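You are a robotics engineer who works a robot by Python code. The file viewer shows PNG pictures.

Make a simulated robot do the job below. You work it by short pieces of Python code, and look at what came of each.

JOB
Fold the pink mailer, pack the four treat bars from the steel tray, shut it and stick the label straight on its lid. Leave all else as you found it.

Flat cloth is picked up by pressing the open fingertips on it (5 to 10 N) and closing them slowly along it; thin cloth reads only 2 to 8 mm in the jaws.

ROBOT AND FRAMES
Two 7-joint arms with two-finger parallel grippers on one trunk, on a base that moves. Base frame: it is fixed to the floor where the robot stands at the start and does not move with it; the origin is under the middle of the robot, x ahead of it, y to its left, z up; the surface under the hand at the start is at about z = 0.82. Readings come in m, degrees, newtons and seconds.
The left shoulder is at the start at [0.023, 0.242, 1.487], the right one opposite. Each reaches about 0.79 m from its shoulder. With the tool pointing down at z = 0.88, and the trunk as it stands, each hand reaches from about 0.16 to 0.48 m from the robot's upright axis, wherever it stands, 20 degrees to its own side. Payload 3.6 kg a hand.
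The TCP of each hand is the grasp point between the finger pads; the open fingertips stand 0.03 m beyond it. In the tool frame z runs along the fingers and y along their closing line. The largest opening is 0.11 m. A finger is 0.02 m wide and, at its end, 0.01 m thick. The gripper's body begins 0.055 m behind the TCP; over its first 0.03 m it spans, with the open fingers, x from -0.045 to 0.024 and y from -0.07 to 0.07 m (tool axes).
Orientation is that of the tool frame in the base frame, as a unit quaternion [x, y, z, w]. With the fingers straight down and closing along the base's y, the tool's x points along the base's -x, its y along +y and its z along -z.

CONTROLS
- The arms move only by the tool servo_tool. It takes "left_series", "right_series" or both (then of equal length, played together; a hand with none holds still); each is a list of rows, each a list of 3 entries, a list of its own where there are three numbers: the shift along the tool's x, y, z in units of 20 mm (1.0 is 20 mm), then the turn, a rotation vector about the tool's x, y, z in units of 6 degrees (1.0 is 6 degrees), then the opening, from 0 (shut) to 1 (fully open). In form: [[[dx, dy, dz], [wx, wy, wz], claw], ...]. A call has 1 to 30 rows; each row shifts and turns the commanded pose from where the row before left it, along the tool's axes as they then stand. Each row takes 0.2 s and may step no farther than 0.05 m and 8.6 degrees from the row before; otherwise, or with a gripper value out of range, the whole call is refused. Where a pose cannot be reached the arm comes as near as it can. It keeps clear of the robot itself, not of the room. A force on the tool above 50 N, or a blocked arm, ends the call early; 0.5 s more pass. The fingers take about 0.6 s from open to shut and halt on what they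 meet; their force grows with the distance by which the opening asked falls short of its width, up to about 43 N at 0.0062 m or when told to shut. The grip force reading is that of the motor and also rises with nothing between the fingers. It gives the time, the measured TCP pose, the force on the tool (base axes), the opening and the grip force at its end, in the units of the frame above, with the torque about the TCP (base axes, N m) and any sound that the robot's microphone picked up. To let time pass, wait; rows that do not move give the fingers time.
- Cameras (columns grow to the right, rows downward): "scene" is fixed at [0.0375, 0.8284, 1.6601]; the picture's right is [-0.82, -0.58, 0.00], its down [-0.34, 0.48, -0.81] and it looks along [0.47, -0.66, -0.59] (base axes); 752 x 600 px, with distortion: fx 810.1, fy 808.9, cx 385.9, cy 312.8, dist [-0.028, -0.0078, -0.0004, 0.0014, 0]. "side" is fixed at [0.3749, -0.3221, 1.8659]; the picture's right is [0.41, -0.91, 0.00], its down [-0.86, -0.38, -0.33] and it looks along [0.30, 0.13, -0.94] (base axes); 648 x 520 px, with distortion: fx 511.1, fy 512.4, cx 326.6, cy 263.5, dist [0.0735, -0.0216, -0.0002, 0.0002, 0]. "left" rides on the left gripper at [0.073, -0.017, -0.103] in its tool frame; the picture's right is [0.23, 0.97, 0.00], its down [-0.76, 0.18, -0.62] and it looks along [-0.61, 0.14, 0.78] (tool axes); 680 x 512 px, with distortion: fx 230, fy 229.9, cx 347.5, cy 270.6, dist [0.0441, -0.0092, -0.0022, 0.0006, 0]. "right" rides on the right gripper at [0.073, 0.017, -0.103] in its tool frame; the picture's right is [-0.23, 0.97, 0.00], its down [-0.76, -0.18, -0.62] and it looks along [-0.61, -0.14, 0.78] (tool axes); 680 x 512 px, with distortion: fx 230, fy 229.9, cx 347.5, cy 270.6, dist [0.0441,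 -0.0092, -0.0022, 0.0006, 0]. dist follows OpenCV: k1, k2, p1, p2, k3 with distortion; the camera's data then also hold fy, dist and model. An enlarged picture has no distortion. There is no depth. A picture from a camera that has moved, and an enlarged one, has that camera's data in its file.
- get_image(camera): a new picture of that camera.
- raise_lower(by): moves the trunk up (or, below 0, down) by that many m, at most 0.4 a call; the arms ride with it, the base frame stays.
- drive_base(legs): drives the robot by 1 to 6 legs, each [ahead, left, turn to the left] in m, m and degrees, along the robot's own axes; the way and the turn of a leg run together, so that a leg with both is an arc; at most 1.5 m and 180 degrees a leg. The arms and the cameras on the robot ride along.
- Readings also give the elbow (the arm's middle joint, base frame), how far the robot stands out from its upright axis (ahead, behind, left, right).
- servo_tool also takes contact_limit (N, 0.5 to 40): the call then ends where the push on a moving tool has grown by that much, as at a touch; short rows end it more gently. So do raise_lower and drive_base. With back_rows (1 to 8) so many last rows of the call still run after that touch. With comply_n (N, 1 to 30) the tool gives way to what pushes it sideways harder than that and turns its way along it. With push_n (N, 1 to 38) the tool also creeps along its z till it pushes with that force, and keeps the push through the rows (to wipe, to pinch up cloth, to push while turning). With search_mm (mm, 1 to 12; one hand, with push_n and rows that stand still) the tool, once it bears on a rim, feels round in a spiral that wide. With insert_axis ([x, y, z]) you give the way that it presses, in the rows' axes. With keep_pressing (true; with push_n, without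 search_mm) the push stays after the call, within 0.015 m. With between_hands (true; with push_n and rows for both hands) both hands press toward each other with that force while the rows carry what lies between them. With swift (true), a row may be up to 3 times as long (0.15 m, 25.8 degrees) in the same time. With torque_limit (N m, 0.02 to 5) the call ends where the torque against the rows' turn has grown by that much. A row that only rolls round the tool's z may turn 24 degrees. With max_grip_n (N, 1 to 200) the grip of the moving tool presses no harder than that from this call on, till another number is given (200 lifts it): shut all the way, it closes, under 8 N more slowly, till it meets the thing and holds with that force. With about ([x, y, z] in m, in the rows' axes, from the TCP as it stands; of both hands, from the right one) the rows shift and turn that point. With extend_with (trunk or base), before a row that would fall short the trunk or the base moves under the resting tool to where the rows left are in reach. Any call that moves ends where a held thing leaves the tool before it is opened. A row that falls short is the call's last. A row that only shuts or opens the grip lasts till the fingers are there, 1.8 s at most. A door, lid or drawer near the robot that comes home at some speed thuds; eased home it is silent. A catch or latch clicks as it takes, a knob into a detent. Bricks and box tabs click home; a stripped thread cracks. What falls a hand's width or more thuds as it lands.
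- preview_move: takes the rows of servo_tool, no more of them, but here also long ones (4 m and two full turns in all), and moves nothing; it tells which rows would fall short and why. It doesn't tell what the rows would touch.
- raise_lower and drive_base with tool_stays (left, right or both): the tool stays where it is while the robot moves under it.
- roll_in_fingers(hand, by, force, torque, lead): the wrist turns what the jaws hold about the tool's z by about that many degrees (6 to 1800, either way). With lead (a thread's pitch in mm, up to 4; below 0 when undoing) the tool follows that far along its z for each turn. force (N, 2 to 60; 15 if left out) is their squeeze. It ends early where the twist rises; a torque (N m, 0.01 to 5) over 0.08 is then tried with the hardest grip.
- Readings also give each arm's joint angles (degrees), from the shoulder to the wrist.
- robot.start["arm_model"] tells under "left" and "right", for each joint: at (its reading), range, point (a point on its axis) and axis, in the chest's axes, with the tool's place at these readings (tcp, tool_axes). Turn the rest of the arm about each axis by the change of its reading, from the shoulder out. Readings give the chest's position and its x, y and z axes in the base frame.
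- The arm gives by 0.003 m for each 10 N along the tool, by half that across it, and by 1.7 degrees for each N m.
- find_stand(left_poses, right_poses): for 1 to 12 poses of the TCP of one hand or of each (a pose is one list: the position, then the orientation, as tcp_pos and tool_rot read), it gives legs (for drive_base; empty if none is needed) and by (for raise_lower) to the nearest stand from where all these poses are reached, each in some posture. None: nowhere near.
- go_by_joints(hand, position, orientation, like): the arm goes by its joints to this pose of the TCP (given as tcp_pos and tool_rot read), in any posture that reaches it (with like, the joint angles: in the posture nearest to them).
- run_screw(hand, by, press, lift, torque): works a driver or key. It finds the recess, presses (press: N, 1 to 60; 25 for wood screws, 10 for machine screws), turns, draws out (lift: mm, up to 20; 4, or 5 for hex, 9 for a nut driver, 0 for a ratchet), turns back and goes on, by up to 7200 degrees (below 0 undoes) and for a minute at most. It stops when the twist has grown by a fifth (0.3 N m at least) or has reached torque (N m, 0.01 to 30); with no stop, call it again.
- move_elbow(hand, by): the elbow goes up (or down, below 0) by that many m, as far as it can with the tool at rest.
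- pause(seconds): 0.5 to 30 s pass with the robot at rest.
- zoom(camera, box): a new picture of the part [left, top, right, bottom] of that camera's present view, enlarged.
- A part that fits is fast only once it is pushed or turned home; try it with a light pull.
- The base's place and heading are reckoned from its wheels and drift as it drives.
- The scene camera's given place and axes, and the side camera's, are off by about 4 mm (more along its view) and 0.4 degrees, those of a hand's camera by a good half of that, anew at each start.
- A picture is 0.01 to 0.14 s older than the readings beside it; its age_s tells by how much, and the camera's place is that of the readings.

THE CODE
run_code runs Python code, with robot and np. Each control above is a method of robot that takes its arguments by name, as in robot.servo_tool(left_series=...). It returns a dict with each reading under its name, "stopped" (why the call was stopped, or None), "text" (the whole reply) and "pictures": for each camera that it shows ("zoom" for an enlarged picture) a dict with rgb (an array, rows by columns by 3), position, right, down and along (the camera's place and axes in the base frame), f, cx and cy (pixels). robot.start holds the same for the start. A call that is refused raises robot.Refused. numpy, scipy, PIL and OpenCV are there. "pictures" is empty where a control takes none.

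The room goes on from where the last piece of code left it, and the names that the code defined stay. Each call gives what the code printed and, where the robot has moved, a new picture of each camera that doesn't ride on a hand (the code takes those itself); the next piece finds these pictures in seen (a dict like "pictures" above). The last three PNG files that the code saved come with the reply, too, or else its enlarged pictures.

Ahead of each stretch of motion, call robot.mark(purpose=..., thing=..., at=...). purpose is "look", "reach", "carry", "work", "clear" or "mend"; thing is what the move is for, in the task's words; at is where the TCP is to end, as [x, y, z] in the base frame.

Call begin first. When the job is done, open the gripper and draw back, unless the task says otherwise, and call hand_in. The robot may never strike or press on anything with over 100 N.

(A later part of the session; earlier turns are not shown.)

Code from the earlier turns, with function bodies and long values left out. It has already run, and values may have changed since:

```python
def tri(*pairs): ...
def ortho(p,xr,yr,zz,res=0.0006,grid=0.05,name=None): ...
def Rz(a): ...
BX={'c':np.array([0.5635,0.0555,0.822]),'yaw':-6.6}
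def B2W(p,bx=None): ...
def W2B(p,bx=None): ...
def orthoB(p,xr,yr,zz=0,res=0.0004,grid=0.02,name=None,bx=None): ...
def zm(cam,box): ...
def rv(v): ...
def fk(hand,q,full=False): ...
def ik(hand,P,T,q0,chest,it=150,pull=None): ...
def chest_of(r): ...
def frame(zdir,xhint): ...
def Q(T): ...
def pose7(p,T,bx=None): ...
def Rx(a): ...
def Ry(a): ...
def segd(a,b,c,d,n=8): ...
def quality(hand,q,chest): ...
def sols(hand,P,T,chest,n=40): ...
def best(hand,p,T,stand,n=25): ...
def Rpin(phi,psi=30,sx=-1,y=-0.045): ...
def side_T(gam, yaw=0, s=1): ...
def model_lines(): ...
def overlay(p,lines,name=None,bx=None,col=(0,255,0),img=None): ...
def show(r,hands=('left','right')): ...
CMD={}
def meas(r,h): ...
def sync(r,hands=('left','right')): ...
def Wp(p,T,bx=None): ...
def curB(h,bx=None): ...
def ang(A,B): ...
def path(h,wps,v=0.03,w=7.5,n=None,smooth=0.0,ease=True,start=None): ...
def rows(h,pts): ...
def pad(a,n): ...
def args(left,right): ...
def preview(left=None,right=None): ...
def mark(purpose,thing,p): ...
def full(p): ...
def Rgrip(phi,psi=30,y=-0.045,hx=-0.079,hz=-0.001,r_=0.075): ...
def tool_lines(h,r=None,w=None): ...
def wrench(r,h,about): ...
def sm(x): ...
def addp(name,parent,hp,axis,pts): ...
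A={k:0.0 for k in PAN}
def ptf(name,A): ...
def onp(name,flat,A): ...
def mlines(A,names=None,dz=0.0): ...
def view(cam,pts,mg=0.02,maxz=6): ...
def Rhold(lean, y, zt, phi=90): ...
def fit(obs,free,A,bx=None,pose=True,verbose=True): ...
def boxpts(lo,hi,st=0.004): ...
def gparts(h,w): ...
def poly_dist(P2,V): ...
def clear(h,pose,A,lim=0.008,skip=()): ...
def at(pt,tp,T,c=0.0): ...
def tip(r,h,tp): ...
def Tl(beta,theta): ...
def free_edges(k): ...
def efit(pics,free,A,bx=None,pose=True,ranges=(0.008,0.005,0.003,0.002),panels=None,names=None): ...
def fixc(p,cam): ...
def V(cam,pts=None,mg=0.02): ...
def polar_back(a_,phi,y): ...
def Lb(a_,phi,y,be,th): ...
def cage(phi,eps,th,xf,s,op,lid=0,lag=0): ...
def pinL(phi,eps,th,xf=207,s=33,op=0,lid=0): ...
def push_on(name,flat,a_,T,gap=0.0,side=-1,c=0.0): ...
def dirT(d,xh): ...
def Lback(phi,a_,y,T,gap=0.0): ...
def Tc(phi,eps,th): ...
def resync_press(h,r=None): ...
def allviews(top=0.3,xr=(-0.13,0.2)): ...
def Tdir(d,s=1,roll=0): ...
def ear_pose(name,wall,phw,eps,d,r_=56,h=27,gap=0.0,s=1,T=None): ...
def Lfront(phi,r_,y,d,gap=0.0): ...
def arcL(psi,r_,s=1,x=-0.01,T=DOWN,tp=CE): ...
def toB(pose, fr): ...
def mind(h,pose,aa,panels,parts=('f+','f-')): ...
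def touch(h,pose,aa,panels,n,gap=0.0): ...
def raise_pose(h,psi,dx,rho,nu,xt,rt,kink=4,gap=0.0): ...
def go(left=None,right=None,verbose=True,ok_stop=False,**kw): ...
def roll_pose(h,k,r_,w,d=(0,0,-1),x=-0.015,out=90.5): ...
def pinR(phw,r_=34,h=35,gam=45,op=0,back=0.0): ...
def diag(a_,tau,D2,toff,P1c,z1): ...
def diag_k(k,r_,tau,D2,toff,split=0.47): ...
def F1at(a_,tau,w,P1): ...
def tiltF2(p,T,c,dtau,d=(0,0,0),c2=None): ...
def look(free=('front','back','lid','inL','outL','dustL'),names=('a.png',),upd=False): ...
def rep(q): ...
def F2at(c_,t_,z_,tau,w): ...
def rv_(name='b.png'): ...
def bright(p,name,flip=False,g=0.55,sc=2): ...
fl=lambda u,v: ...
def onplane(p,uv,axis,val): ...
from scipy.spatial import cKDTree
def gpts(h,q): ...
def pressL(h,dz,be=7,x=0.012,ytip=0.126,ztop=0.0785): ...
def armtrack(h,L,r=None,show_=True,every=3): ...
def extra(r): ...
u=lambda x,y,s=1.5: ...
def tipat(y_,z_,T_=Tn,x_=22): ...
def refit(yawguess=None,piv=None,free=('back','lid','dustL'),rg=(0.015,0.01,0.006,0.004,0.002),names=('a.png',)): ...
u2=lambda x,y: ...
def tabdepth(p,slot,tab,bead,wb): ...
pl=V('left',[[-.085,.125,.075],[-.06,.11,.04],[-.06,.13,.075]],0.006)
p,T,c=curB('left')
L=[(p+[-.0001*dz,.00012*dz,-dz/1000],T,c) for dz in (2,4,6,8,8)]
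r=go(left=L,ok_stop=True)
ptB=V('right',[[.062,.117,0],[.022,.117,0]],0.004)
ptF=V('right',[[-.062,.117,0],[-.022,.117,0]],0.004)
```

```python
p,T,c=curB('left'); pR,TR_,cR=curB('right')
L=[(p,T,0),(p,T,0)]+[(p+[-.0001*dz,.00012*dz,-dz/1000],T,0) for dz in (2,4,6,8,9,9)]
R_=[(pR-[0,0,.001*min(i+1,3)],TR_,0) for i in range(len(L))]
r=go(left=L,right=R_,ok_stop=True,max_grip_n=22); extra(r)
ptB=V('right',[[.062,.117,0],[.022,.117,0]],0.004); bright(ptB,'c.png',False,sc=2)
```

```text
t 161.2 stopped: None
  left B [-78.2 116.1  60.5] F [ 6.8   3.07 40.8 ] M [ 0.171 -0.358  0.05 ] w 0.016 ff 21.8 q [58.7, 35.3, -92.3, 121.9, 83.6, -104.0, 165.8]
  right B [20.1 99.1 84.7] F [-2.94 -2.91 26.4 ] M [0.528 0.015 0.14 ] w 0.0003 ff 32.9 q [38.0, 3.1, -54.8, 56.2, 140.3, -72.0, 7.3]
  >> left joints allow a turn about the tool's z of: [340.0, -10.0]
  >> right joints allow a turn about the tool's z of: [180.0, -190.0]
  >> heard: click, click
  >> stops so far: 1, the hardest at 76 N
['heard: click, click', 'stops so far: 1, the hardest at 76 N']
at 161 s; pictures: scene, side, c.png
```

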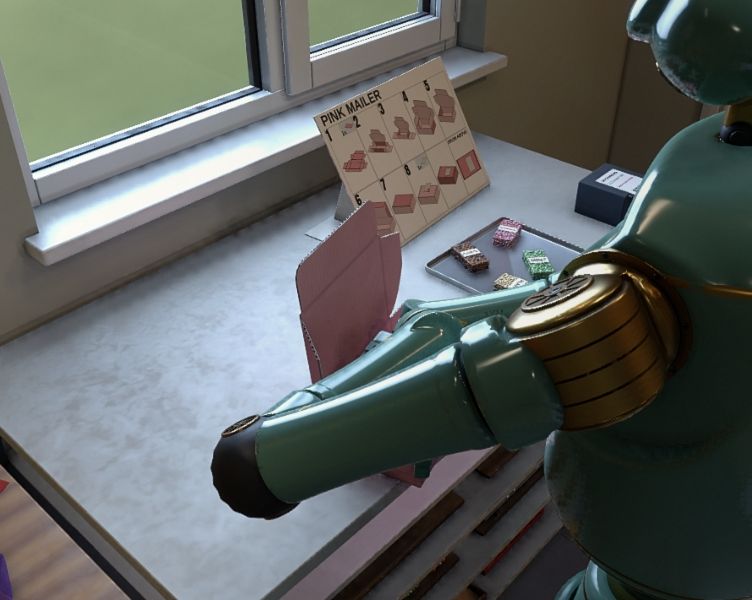

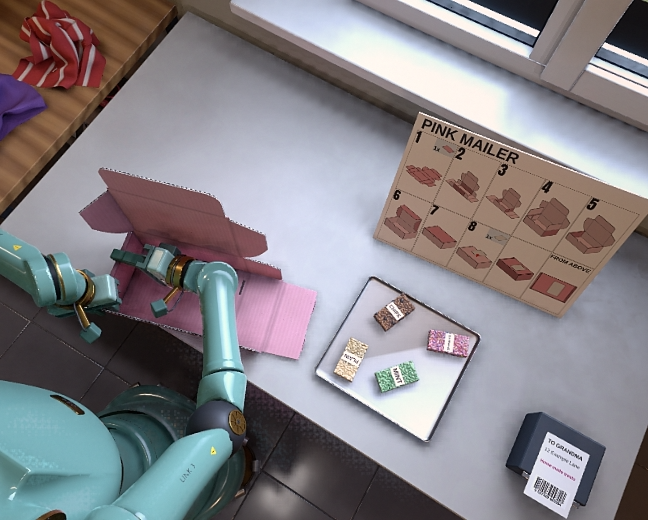

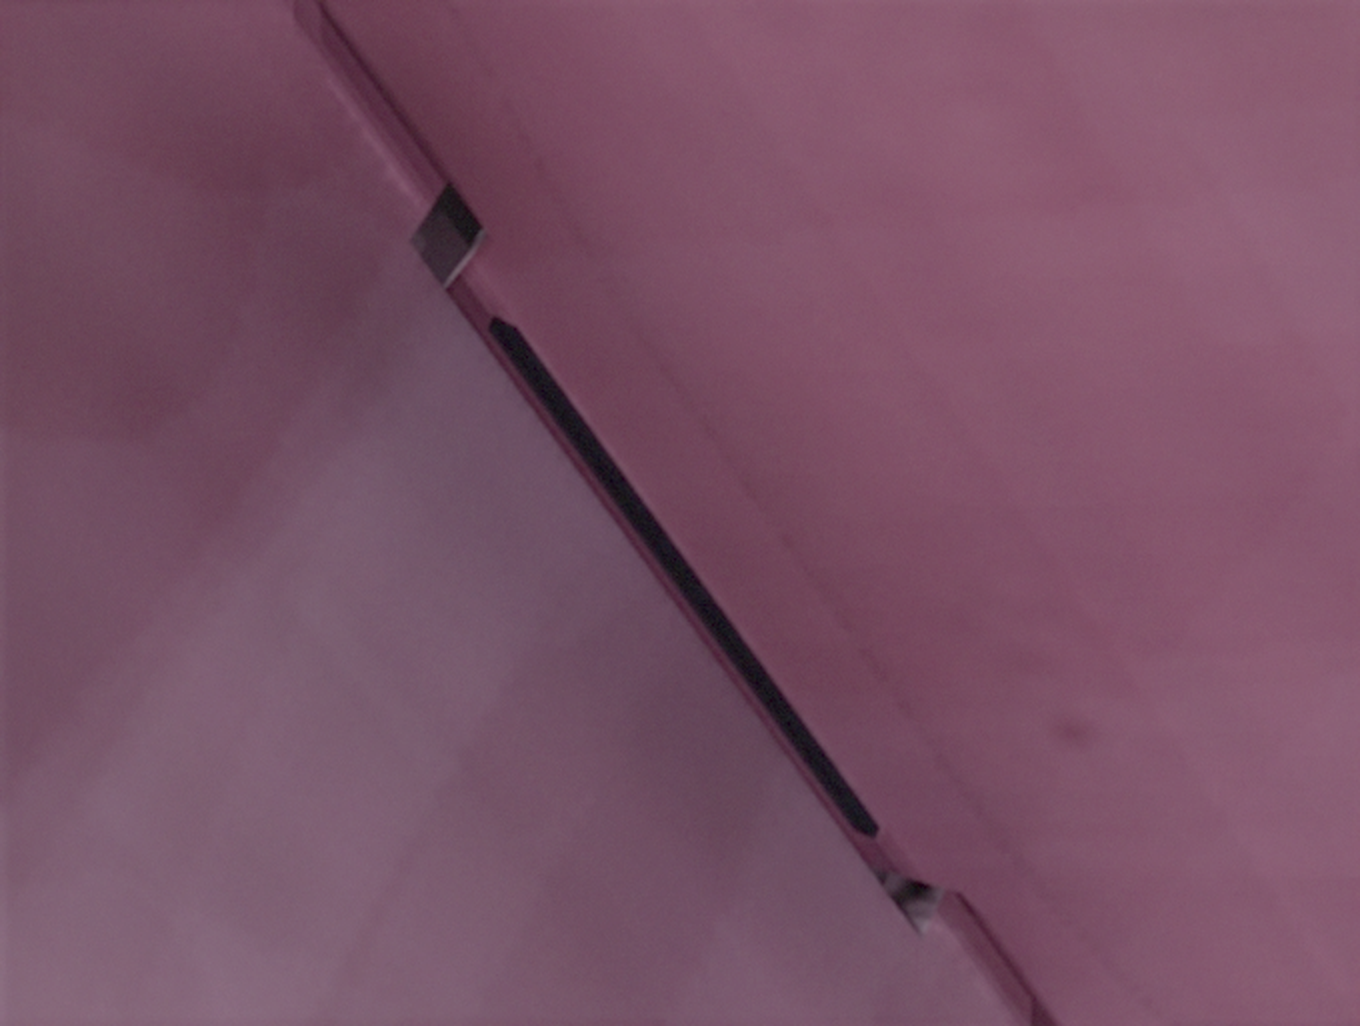

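```python
tabdepth(ptB,[(409,240),(921,935)],[(443,288),(872,868)],[(495,317),(877,835)],[(485,231),(959,894)])
r=robot.pause(seconds=2)
p,T,c=curB('left'); pR,TR_,cR=curB('right'); Pm,Tm=meas(r,'left'); pm=W2B(Pm); print(p*1000,pm*1000)
tgt=np.array([pm[0]-.0025,pm[1]+.001,pm[2]+.0005])
L=[(p+(tgt-p)*f,T,0) for f in (0.25,0.6,0.9,1,1,1)]
R_=[(pR+[0,0,dz/1000],TR_,0) for dz in (0,3,8,16,26,32)]
mark('clear','pink mailer: left wall',R_[-1][0])
r=go(left=L,right=R_,ok_stop=True); extra(r)
ptB=V('right',[[.062,.117,0],[.022,.117,0]],0.004); bright(ptB,'c.png',False,sc=2)
A.update(topL=85,inL=95); refit()
```

```text
slot [[23.08, 111.47, 1.5], [55.8, 111.92, 1.5]] len 32.7
tab dy from near edge 0.90, z over floor -0.92, len 27.1
bead dy from near edge 1.00, z over floor 0.03, len 24.2
wallbottom dy from near edge 1.10, z over floor 1.52, len 30.8
[-83.00900259 119.4985794   43.09484958] [-78.90447521 116.4173217   58.1       ]
t 164.7 stopped: None
  left B [-79.4 116.6  61.7] F [0.  0.  2.5] M [ 0.165 -0.327  0.06 ] w 0.0157 ff 20.6 q [59.2, 34.9, -92.6, 121.9, 84.9, -104.6, 166.6]
  right B [ 20.3  98.4 105. ] F [-0.07 -0.49  0.3 ] M [-0.03   0.004  0.01 ] w 0.0003 ff 34.2 q [38.6, 6.5, -56.4, 64.8, 136.5, -67.5, 13.3]
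  >> left joints allow a turn about the tool's z of: [340.0, 0.0]
  >> right joints allow a turn about the tool's z of: [170.0, -200.0]
  >> stops so far: 1, the hardest at 76 N
['stops so far: 1, the hardest at 76 N']
shift [-1.1 -1.1] dyaw 0.5 {'back': 84.3, 'lid': -0.2, 'dustL': 49.9} n 459 med 0.39
{'c': array([0.5260821 , 0.07643611, 0.822     ]), 'yaw': np.float64(8.647380909386682)}
at 165 s; pictures: scene, side, c.png, a.png
```

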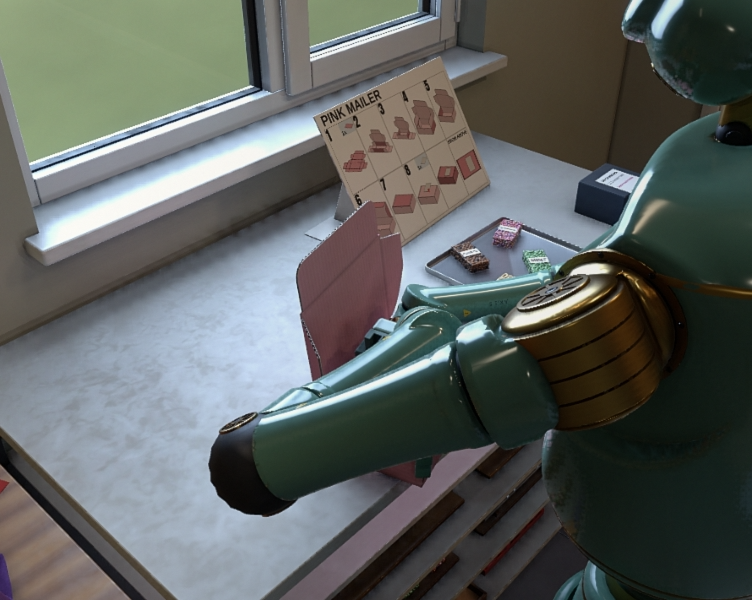

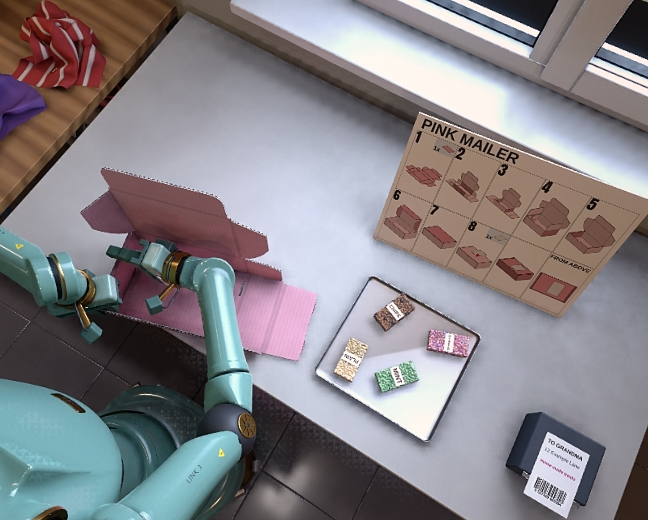

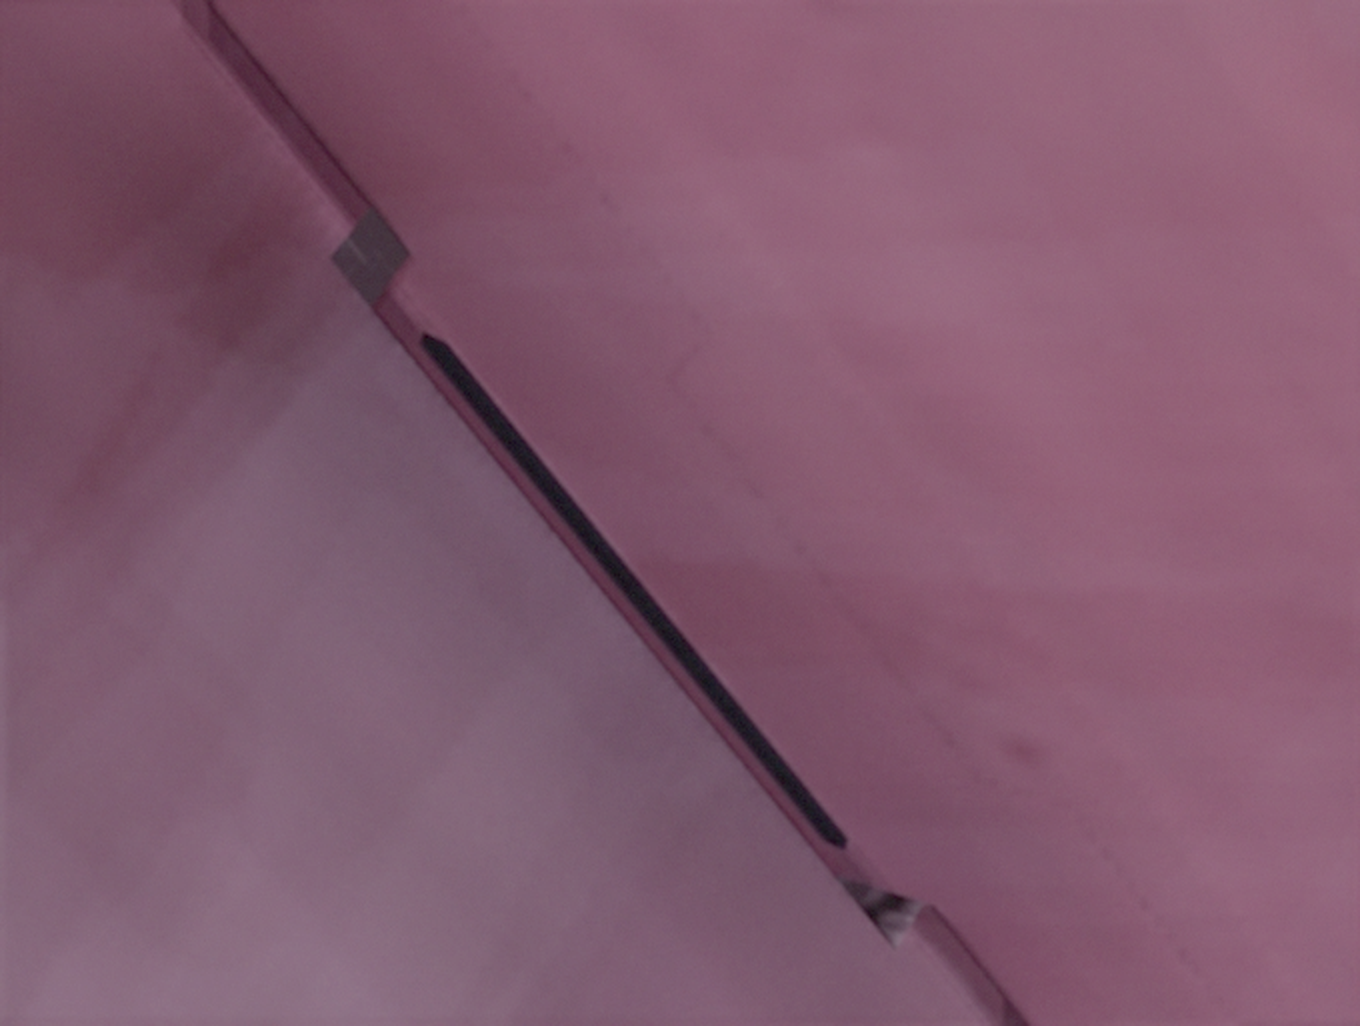

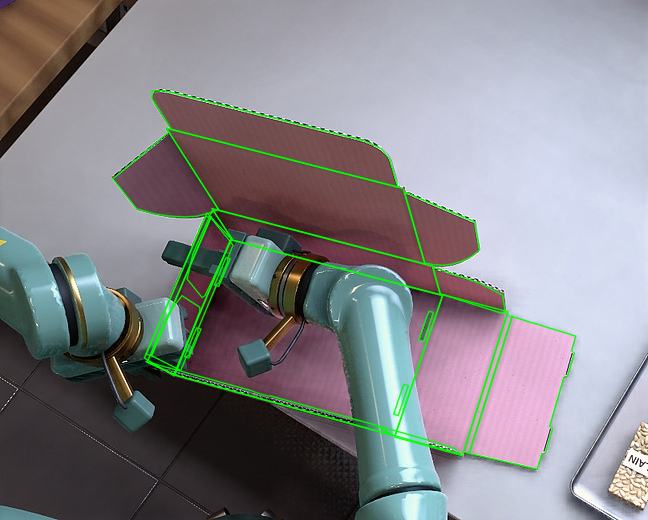

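```python
A.update(front=85,feL=90,beL=90,beR=0)
def earR(name,eps,d,r_=56,h=27,gap=0.0,T=None):
    wall='back' if name=='beR' else 'front'
    aa=dict(A); aa[name]=eps; xf=79.5+h if wall=='back' else -79-h
    T=Tdir(d) if T is None else T
    R_,t_=ptf(name,aa); n=-R_[:,2]; X=onp(name,(xf,-(120.5+r_)),aa)
    return touch('right',at(X,[0,0,.03],T),aa,[name],n,gap),aa
specB=[(0,(0.0,.72,-.69),62,30,.006),(0,(0,.72,-.69),62,30,0),(20,(.02,.72,-.69),60,30,0),(45,(.12,.70,-.70),58,30,0),(70,(.22,.64,-.73),57,30,0),(90,(.26,.55,-.79),56,29,0),(110,(.28,.42,-.86),56,28,0),(130,(.28,.28,-.92),56,27,0),(152,(.25,.12,-.96),56,27,0)]
EB=[earR('beR',e,d,r_,h,g) for e,d,r_,h,g in specB]
for (q_,aa),s_ in zip(EB,specB): print(s_[0],(q_[0]*1000).round(0),clear('right',q_,aa,0.014))
specF=[(0,(.1,.15,-1),58,27,.006),(0,(.1,.15,-1),58,27,0),(25,(.1,.15,-1),56,27,0),(50,(.08,.15,-1),56,27,0),(75,(.05,.15,-1),56,27,0),(100,(0,.15,-1),56,27,0),(125,(0,.12,-1),56,27,0),(152,(0,.08,-1),56,27,0)]
A['beR']=82
EF=[earR('feR',e,d,r_,h,g) for e,d,r_,h,g in specF]
for (q_,aa),s_ in zip(EF,specF): print(s_[0],(q_[0]*1000).round(0),clear('right',q_,aa,0.014))
A['beR']=0
```

```text
0 [ 104. -204.   48.] {'f+/beR': np.float64(6.3), 'f-/beR': np.float64(7.8)}
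0 [  98. -204.   49.] {'f+/beR': np.float64(0.3), 'f-/beR': np.float64(2.2)}
20 [  75. -203.   51.] {'f+/beR': np.float64(0.6), 'f-/beR': np.float64(3.6)}
45 [  49. -193.   54.] {'f+/beR': np.float64(0.5), 'f-/beR': np.float64(6.0)}
70 [  27. -172.   57.] {'f+/beR': np.float64(0.6), 'f-/beR': np.float64(7.9)}
90 [  19. -149.   58.] {'f+/beR': np.float64(0.3), 'f-/beR': np.float64(8.5)}
110 [  17. -125.   59.] {'f+/beR': np.float64(0.2), 'f-/beR': np.float64(8.5)}
130 [  22. -104.   60.] {'f+/beR': np.float64(0.5), 'f-/beR': np.float64(7.7)}
152 [ 36. -81.  60.] {'f+/beR': np.float64(0.3), 'f-/beR': np.float64(4.9)}
0 [-103. -183.   55.] {'f+/feR': np.float64(6.6), 'f-/feR': np.float64(6.7)}
0 [ -97. -183.   55.] {'f+/feR': np.float64(0.6), 'f-/feR': np.float64(0.7)}
25 [ -76. -183.   57.] {'f+/feR': np.float64(0.1), 'f-/feR': np.float64(6.0)}
50 [ -53. -175.   59.] {'f+/feR': np.float64(0.2), 'f-/feR': np.float64(10.2)}
75 [ -33. -155.   61.] {'f+/feR': np.float64(0.5), 'f-/feR': np.float64(12.5)}
100 [ -24. -130.   62.] {'f+/feR': np.float64(0.2), 'f-/feR': np.float64(11.8)}
125 [ -26. -106.   62.] {'f+/feR': np.float64(0.5), 'f-/feR': np.float64(10.3)}
152 [-41. -81.  60.] {'f+/feR': np.float64(0.2), 'f-/feR': np.float64(5.7)}
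at 165 s; pictures: none, as the robot has not moved
```

```python
def inframe(q,bx):  # pose given in frame bx -> pose in current BX
    p,T,c=q; return (W2B(B2W(p,bx)),Rz(bx['yaw']-BX['yaw'])@T,c)
BT={'c':np.array([0.4914,0.0938,0.822]),'yaw':-9.0}
qL0=curB('left'); qL0=(qL0[0]-[0,0,0.0005],qL0[1],0)
pivW0=B2W(qL0[0]); pivW1=B2W(qL0[0],BT)
n=14
Rrel=path('right',[(np.array([.012,0.0,.125]),Tdir([0,.95,-.3]),0),(np.array([.012,-.13,.135]),Tdir([0,.8,-.6]),0),(np.array([.035,-.225,.125]),Tdir([0,.72,-.69]),0)],v=0.03,w=6,n=n)
f=np.clip((np.arange(1,n+1)-1)/(n-1),0,1); f=f*f*(3-2*f)
Ls=[];Rs=[]
for fi,qr in zip(f,Rrel):
    yw=BX['yaw']+(BT['yaw']-BX['yaw'])*fi; pv=pivW0+(pivW1-pivW0)*fi; c_=pv-Rz(yw)@qL0[0]; bx={'c':c_,'yaw':yw}
    Ls.append(inframe(qL0,bx)); Rs.append(inframe(qr,bx))
print([clear('right',q_,A,0.014) for q_ in Rrel])
preview(left=Ls,right=Rs); o=armtrack('right',Rs,every=4)
```

```text
[{}, {}, {}, {}, {}, {}, {}, {}, {}, {}, {}, {}, {}, {}]
every row is in reach
0 [ 39.   8. -57.  67. 137. -68.  15.] 0.0 elbow [-238. -226.  198.] j5 [-154. -196.  162.] j6 [  15. -101.  136.] j7 [ 17. -46. 128.]
4 [ 42.  27. -59.  85. 131. -66.  28.] 0.0 elbow [-265. -317.  225.] j5 [-176. -288.  200.] j6 [  -8. -188.  189.] j7 [  -4. -136.  171.]
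8 [ 44.  46. -62. 103. 119. -60.  44.] 0.0 elbow [-314. -396.  274.] j5 [-226. -364.  252.] j6 [ -64. -254.  241.] j7 [ -55. -209.  210.]
12 [ 43.  60. -60. 108. 119. -60.  44.] 0.0 elbow [-367. -434.  314.] j5 [-276. -415.  286.] j6 [-105. -323.  256.] j7 [ -93. -285.  218.]
13 [ 42.  61. -60. 107. 120. -61.  43.] 0.2 elbow [-371. -437.  318.] j5 [-281. -420.  290.] j6 [-108. -333.  257.] j7 [ -96. -295.  219.]
at 165 s; pictures: scene, side
```

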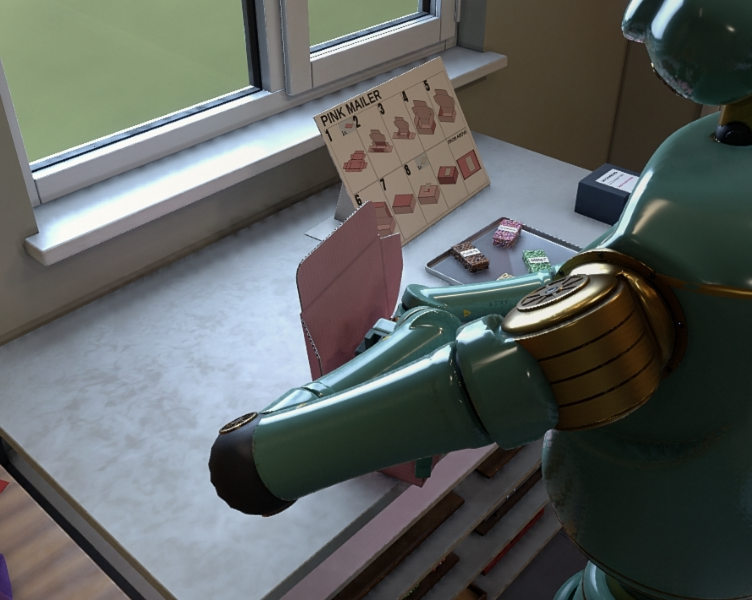

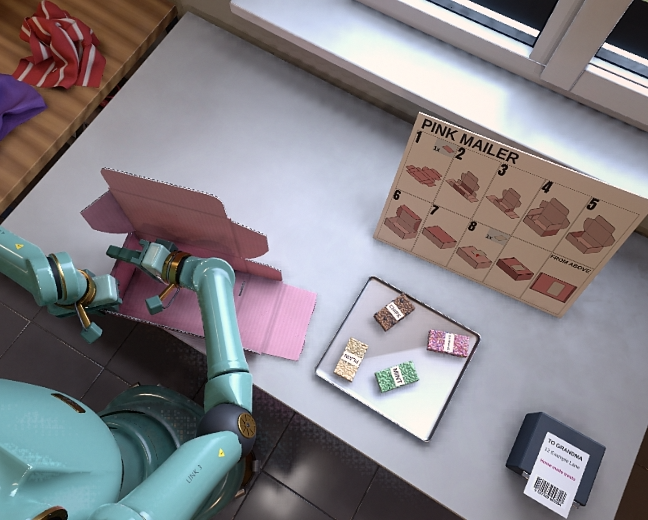

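```python
mark('carry','pink mailer: square to the table edge',Ls[-1][0])
r=go(left=Ls,right=Rs); extra(r)
BX.update({'c':BT['c'].copy(),'yaw':BT['yaw']})
refit(free=('front','back','lid','dustL','beR','feR'),names=('a.png','b.png'))
```

```text
t 167.8 stopped: None
  left B [-69.7 158.2  59.9] F [-0.72 -0.09  3.2 ] M [-0.045 -0.428 -0.02 ] w 0.0157 ff 20.9 q [58.5, 43.1, -92.5, 125.7, 82.3, -100.7, 143.5]
  right B [ -66.5 -202.   124.5] F [ 0.3  -0.05  0.  ] M [-0.003 -0.02   0.02 ] w 0.0003 ff 33.5 q [42.8, 61.3, -60.4, 107.7, 120.0, -61.1, 43.2]
  >> left joints allow a turn about the tool's z of: [320.0, -30.0]
  >> right joints allow a turn about the tool's z of: [140.0, -230.0]
  >> stops so far: 1, the hardest at 76 N
['stops so far: 1, the hardest at 76 N']
shift [-0.1 -0.1] dyaw 0.08 {'front': 84.9, 'back': 84.5, 'lid': -0.3, 'dustL': 48.3, 'beR': -0.5, 'feR': -0.4} n 465 med 0.09
{'c': array([0.49126635, 0.09369882, 0.822     ]), 'yaw': np.float64(-8.922951002293631)}
at 168 s; pictures: scene, side, a.png, b.png
```

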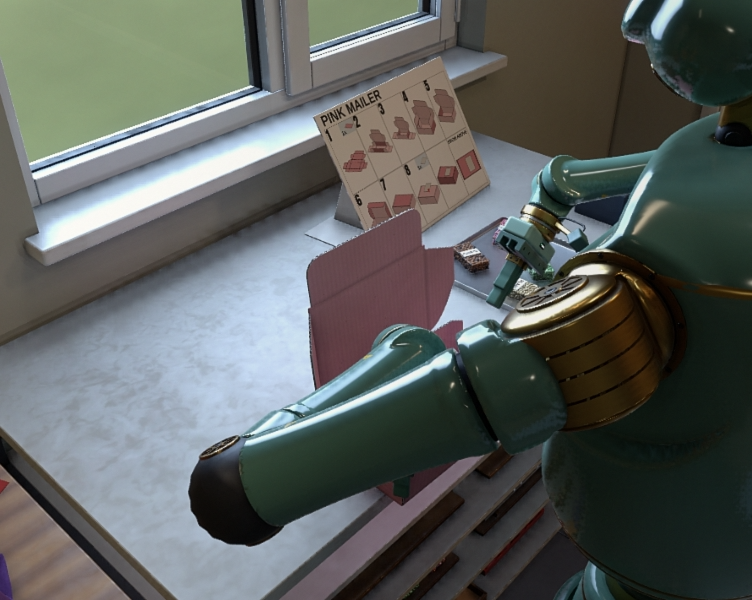

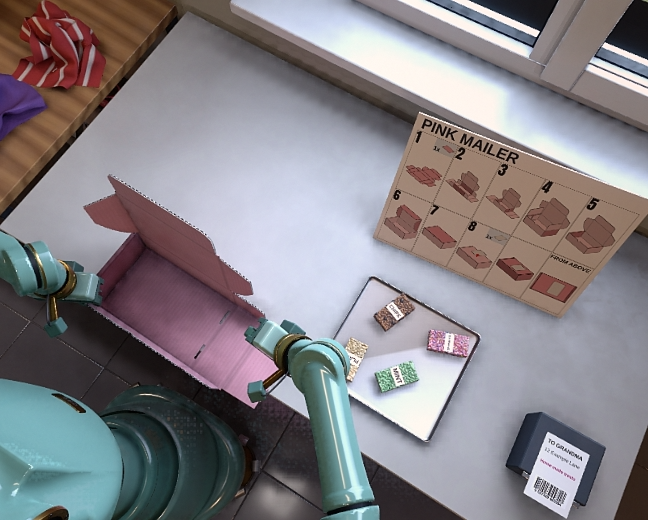

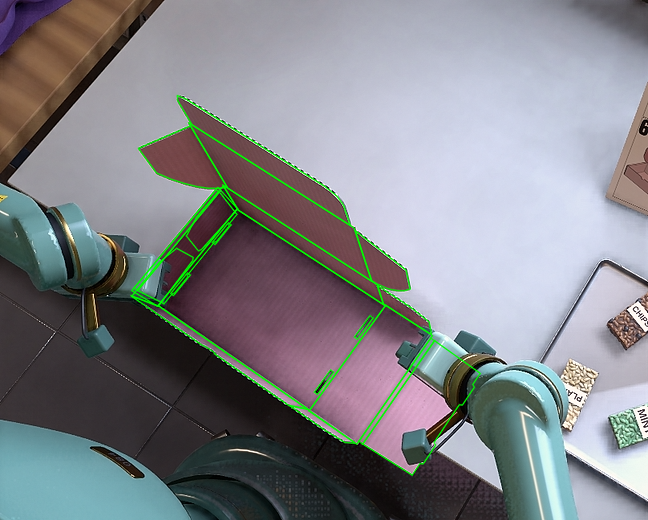

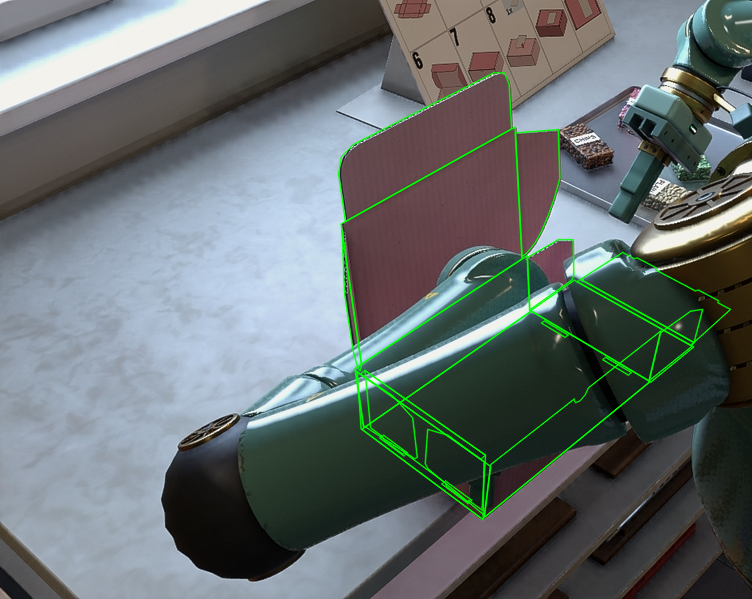

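```python
p,T,c=curB('left')
mark('clear','pink mailer: left wall',p+[0,0,.004])
r=go(left=[(p,T,30/110),(p+[0,0,.001],T,34/110),(p+[0,0,.004],T,34/110)],max_grip_n=200); extra(r)
refit(free=('front','back','lid','dustL'),names=())
ps2=V('side',[[-.08,.117,0],[.08,.117,0],[.08,.117,.075],[-.08,.117,.075]],0.0); bright(ps2,'a.png',sc=2)
ptB=V('right',[[.062,.117,0],[-.062,.117,0]],0.004); bright(ptB,'c.png',False,sc=2)
```

```text
t 169.8 stopped: None
  left B [-77.5 120.1  62.8] F [0.48 0.18 0.1 ] M [-0.003  0.02   0.01 ] w 0.0334 ff 0.0 q [59.0, 43.4, -92.3, 126.0, 83.8, -100.8, 143.3]
  right B [  34.7 -223.8  124.9] F [-0.01 -0.61 -0.3 ] M [ 0.005  0.031 -0.02 ] w 0.0003 ff 33.3 q [42.9, 61.2, -60.5, 107.7, 119.9, -61.1, 43.3]
  >> left joints allow a turn about the tool's z of: [320.0, -30.0]
  >> stops so far: 1, the hardest at 76 N
['stops so far: 1, the hardest at 76 N']
shift [-0.4 -0. ] dyaw 0.05 {'front': 85.0, 'back': 84.5, 'lid': -0.2, 'dustL': 47.9} n 457 med 0.16
{'c': array([0.49086705, 0.0937173 , 0.822     ]), 'yaw': np.float64(-8.876762911742873)}
at 170 s; pictures: scene, side, a.png, c.png
```

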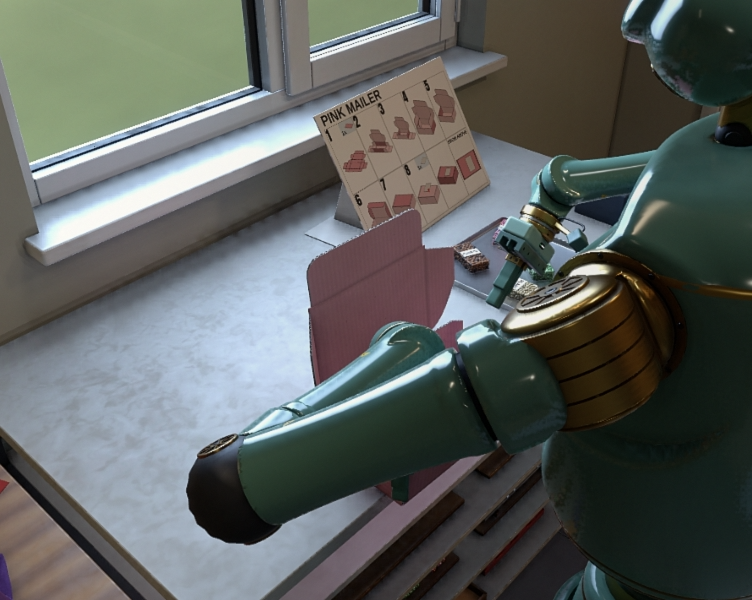

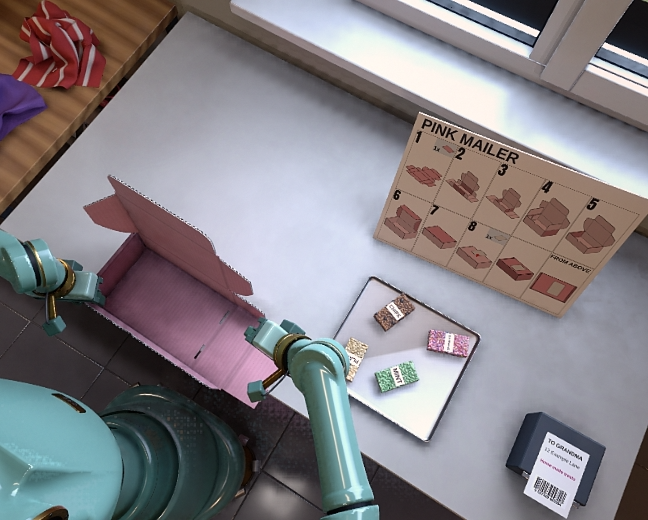

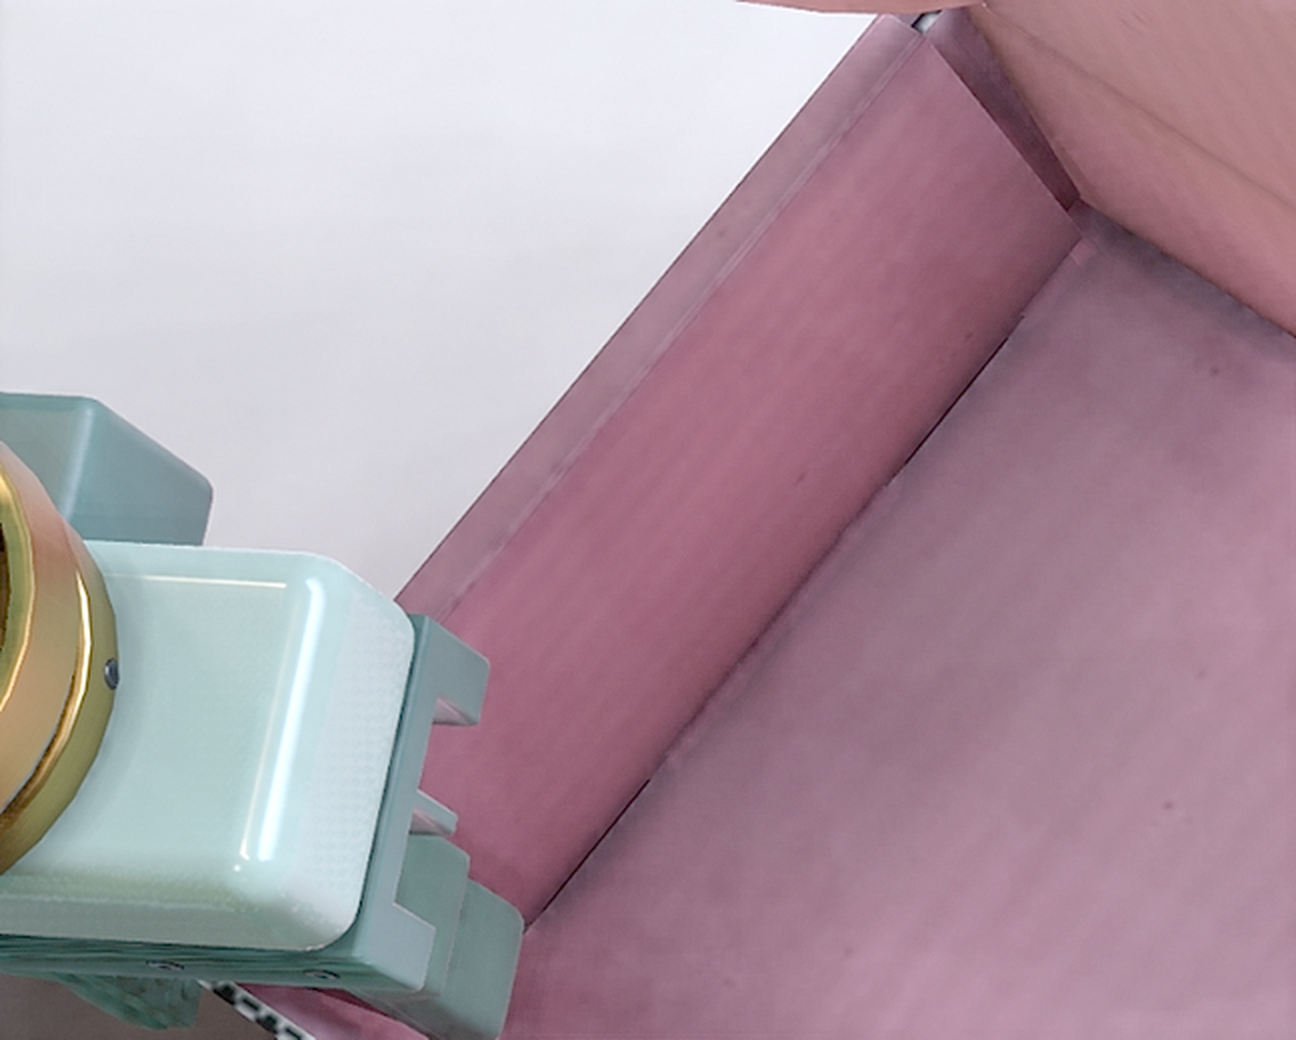

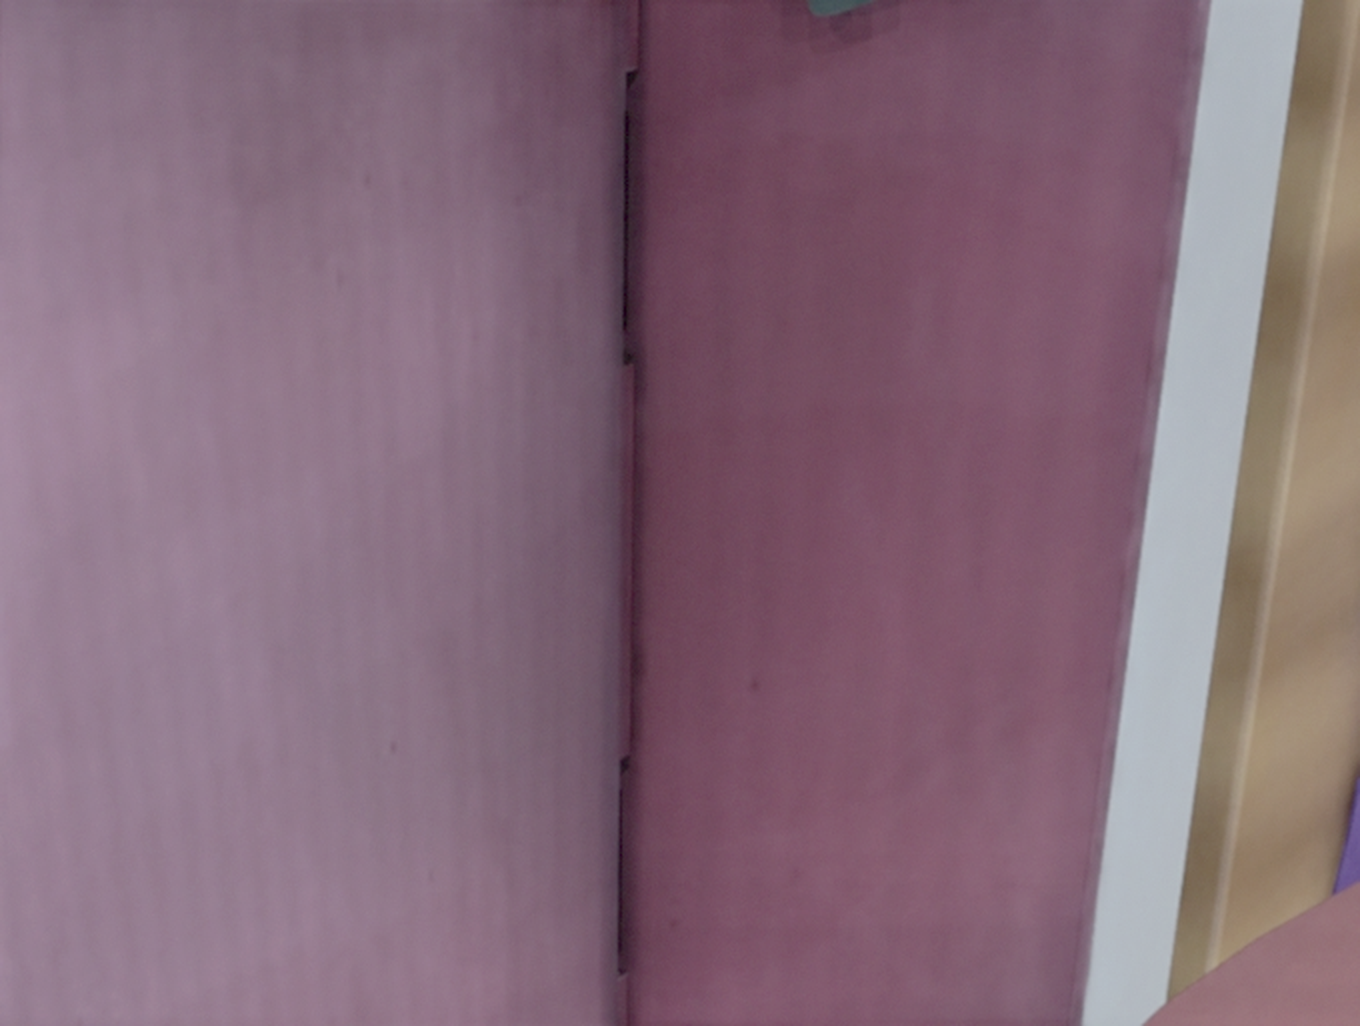

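```python
p,T,c=curB('left'); Tv=Tdir([0,0,-1])
Lp=path('left',[(p+[0,0,.052],T,34/110),(np.array([-.035,.085,.12]),Tv@Rz(-10),8/110),(np.array([0,.055,.085]),Tv,0),(np.array([0,.055,.036]),Tv,0)],v=0.03,w=8,smooth=0.5)
EB=[earR('beR',e,d,r_,h,g) for e,d,r_,h,g in specB]
q0=EB[0][0]
Rp=path('right',[(np.array([.112,-.228,.105]),q0[1],0),(q0[0]+[.004,0,.01],q0[1],0),q0],v=0.03,w=8,n=len(Lp),smooth=0.5)
for i,(a_,b_) in enumerate(zip(Lp,Rp)): print(i,(a_[0]*1000).round(0),round(a_[2]*110),clear('left',a_,A,0.008),(b_[0]*1000).round(0),clear('right',b_,A,0.01))
preview(left=Lp,right=Rp);
treeL=cKDTree(gpts('left',Lp[-1]))
print([round(treeL.query(gpts('right',q_))[0].min()*1000) for q_,_ in EB+EF])
```

```text
0 [-79. 120.  76.] 34 {'f-/front': np.float64(2.6), 'f-/topL': np.float64(7.0), 'f-/inL': np.float64(5.5)} [  44. -225.  123.] {}
1 [-78. 119. 104.] 34 {'f-/front': np.float64(5.8), 'f-/inL': np.float64(6.7)} [  61. -226.  118.] {}
2 [-66. 110. 116.] 27 {} [  78. -227.  114.] {}
3 [-49.  96. 118.] 16 {} [  95. -227.  109.] {}
4 [-31.  82. 115.] 7 {} [ 108. -226.  102.] {}
5 [-14.  67.  99.] 3 {} [ 111. -220.   89.] {}
6 [-1. 56. 78.] 0 {} [ 109. -211.   73.] {}
7 [ 0. 55. 50.] 0 {} [ 107. -205.   57.] {'f+/beR': np.float64(8.5), 'f-/beR': np.float64(9.3)}
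8 [ 0. 55. 36.] 0 {'f+/table': np.float64(7.5), 'f+/base': np.float64(4.5), 'f-/table': np.float64(7.5), 'f-/base': np.float64(4.5)} [ 104. -204.   49.] {'f+/beR': np.float64(5.8), 'f-/beR': np.float64(7.2)}
every row is in reach
[191, 189, 181, 167, 147, 117, 83, 51, 19, 137, 135, 127, 115, 95, 70, 44, 17]
at 170 s; pictures: scene, side
```

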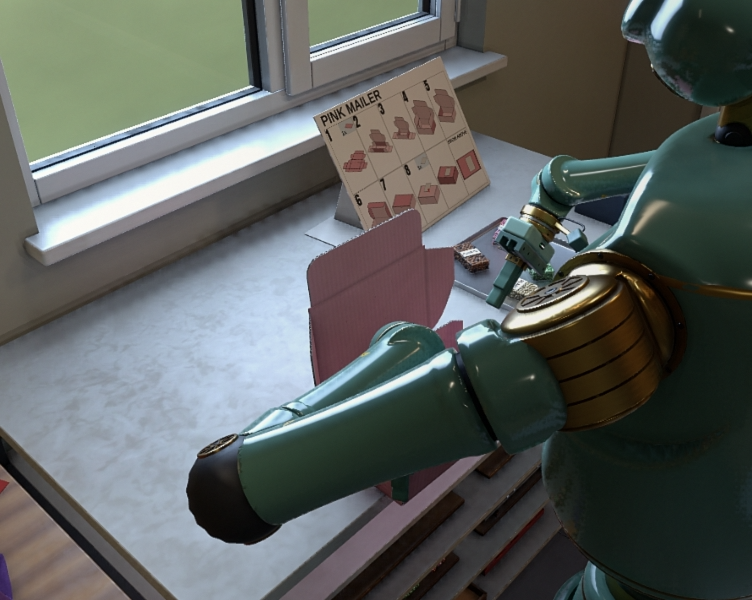

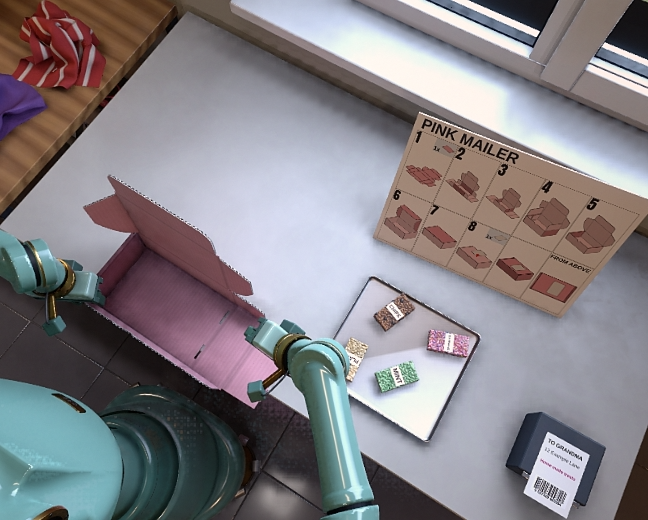

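```python
cl=[34,34,34,24,12,0,0,0,0]
Lp=[(a_[0]+([0,0,.004] if i in (1,2) else [0,0,0]),a_[1],c_/110) for i,(a_,c_) in enumerate(zip(Lp,cl))]
mark('reach','pink mailer: floor and back-right ear',Lp[-1][0])
r=go(left=Lp,right=Rp)
mark('work','pink mailer: hold the floor down',Lp[-1][0]-[0,0,.005])
q_=Lp[-1]
r=go(left=[(q_[0]-[0,0,.003],q_[1],0)]*4,push_n=20,keep_pressing=True); extra(r)
def syncpress(h,r):
    Pm,Tm=meas(r,h); CMD[h][0]=Pm+Tm[:,2]*0.0003*abs(np.array(r[h+'_force'])@Tm[:,2])
syncpress('left',r)
refit(free=('front','back','lid','beR','feR'),rg=(0.006,0.004,0.002))
```

```text
t 172.0 stopped: None
  left B [ 0.1 52.7 37.3] F [-0.13  0.18  0.5 ] M [-0.002  0.01  -0.03 ] w 0.0001 ff 33.4 q [59.2, 26.8, -88.2, 103.0, 86.3, -100.5, 106.5]
  right B [ 103.8 -204.1   47.9] F [-0.62 -1.21 -0.2 ] M [-0.003  0.02  -0.02 ] w 0.0003 ff 33.6 q [44.3, 43.6, -60.8, 80.7, 121.3, -65.8, 31.8]
  >> left joints allow a turn about the tool's z of: [270.0, -60.0]
  >> right joints allow a turn about the tool's z of: [170.0, -210.0]
  >> stops so far: 1, the hardest at 76 N
t 172.9 stopped: None
  left B [ 1.3 53.4 31.4] F [-1.68  2.98 22.  ] M [ 0.102  0.127 -0.03 ] w 0.0001 ff 33.4 q [58.5, 26.4, -88.2, 101.9, 85.2, -99.5, 105.4]
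  right B [ 103.  -203.7   48.8] F [0.65 0.4  0.2 ] M [ 0.028  0.015 -0.01 ] w 0.0003 ff 33.7 q [44.3, 43.6, -60.8, 80.6, 121.3, -65.8, 31.8]
  >> left joints allow a turn about the tool's z of: [270.0, -70.0]
  >> stops so far: 1, the hardest at 76 N
['stops so far: 1, the hardest at 76 N']
shift [0.1 0.2] dyaw 0.0 {'front': 85.1, 'back': 84.6, 'lid': -0.3, 'beR': -0.7, 'feR': -0.5} n 505 med 0.17
{'c': array([0.49100644, 0.09385213, 0.822     ]), 'yaw': np.float64(-8.873685777826914)}
at 173 s; pictures: scene, side, a.png
```

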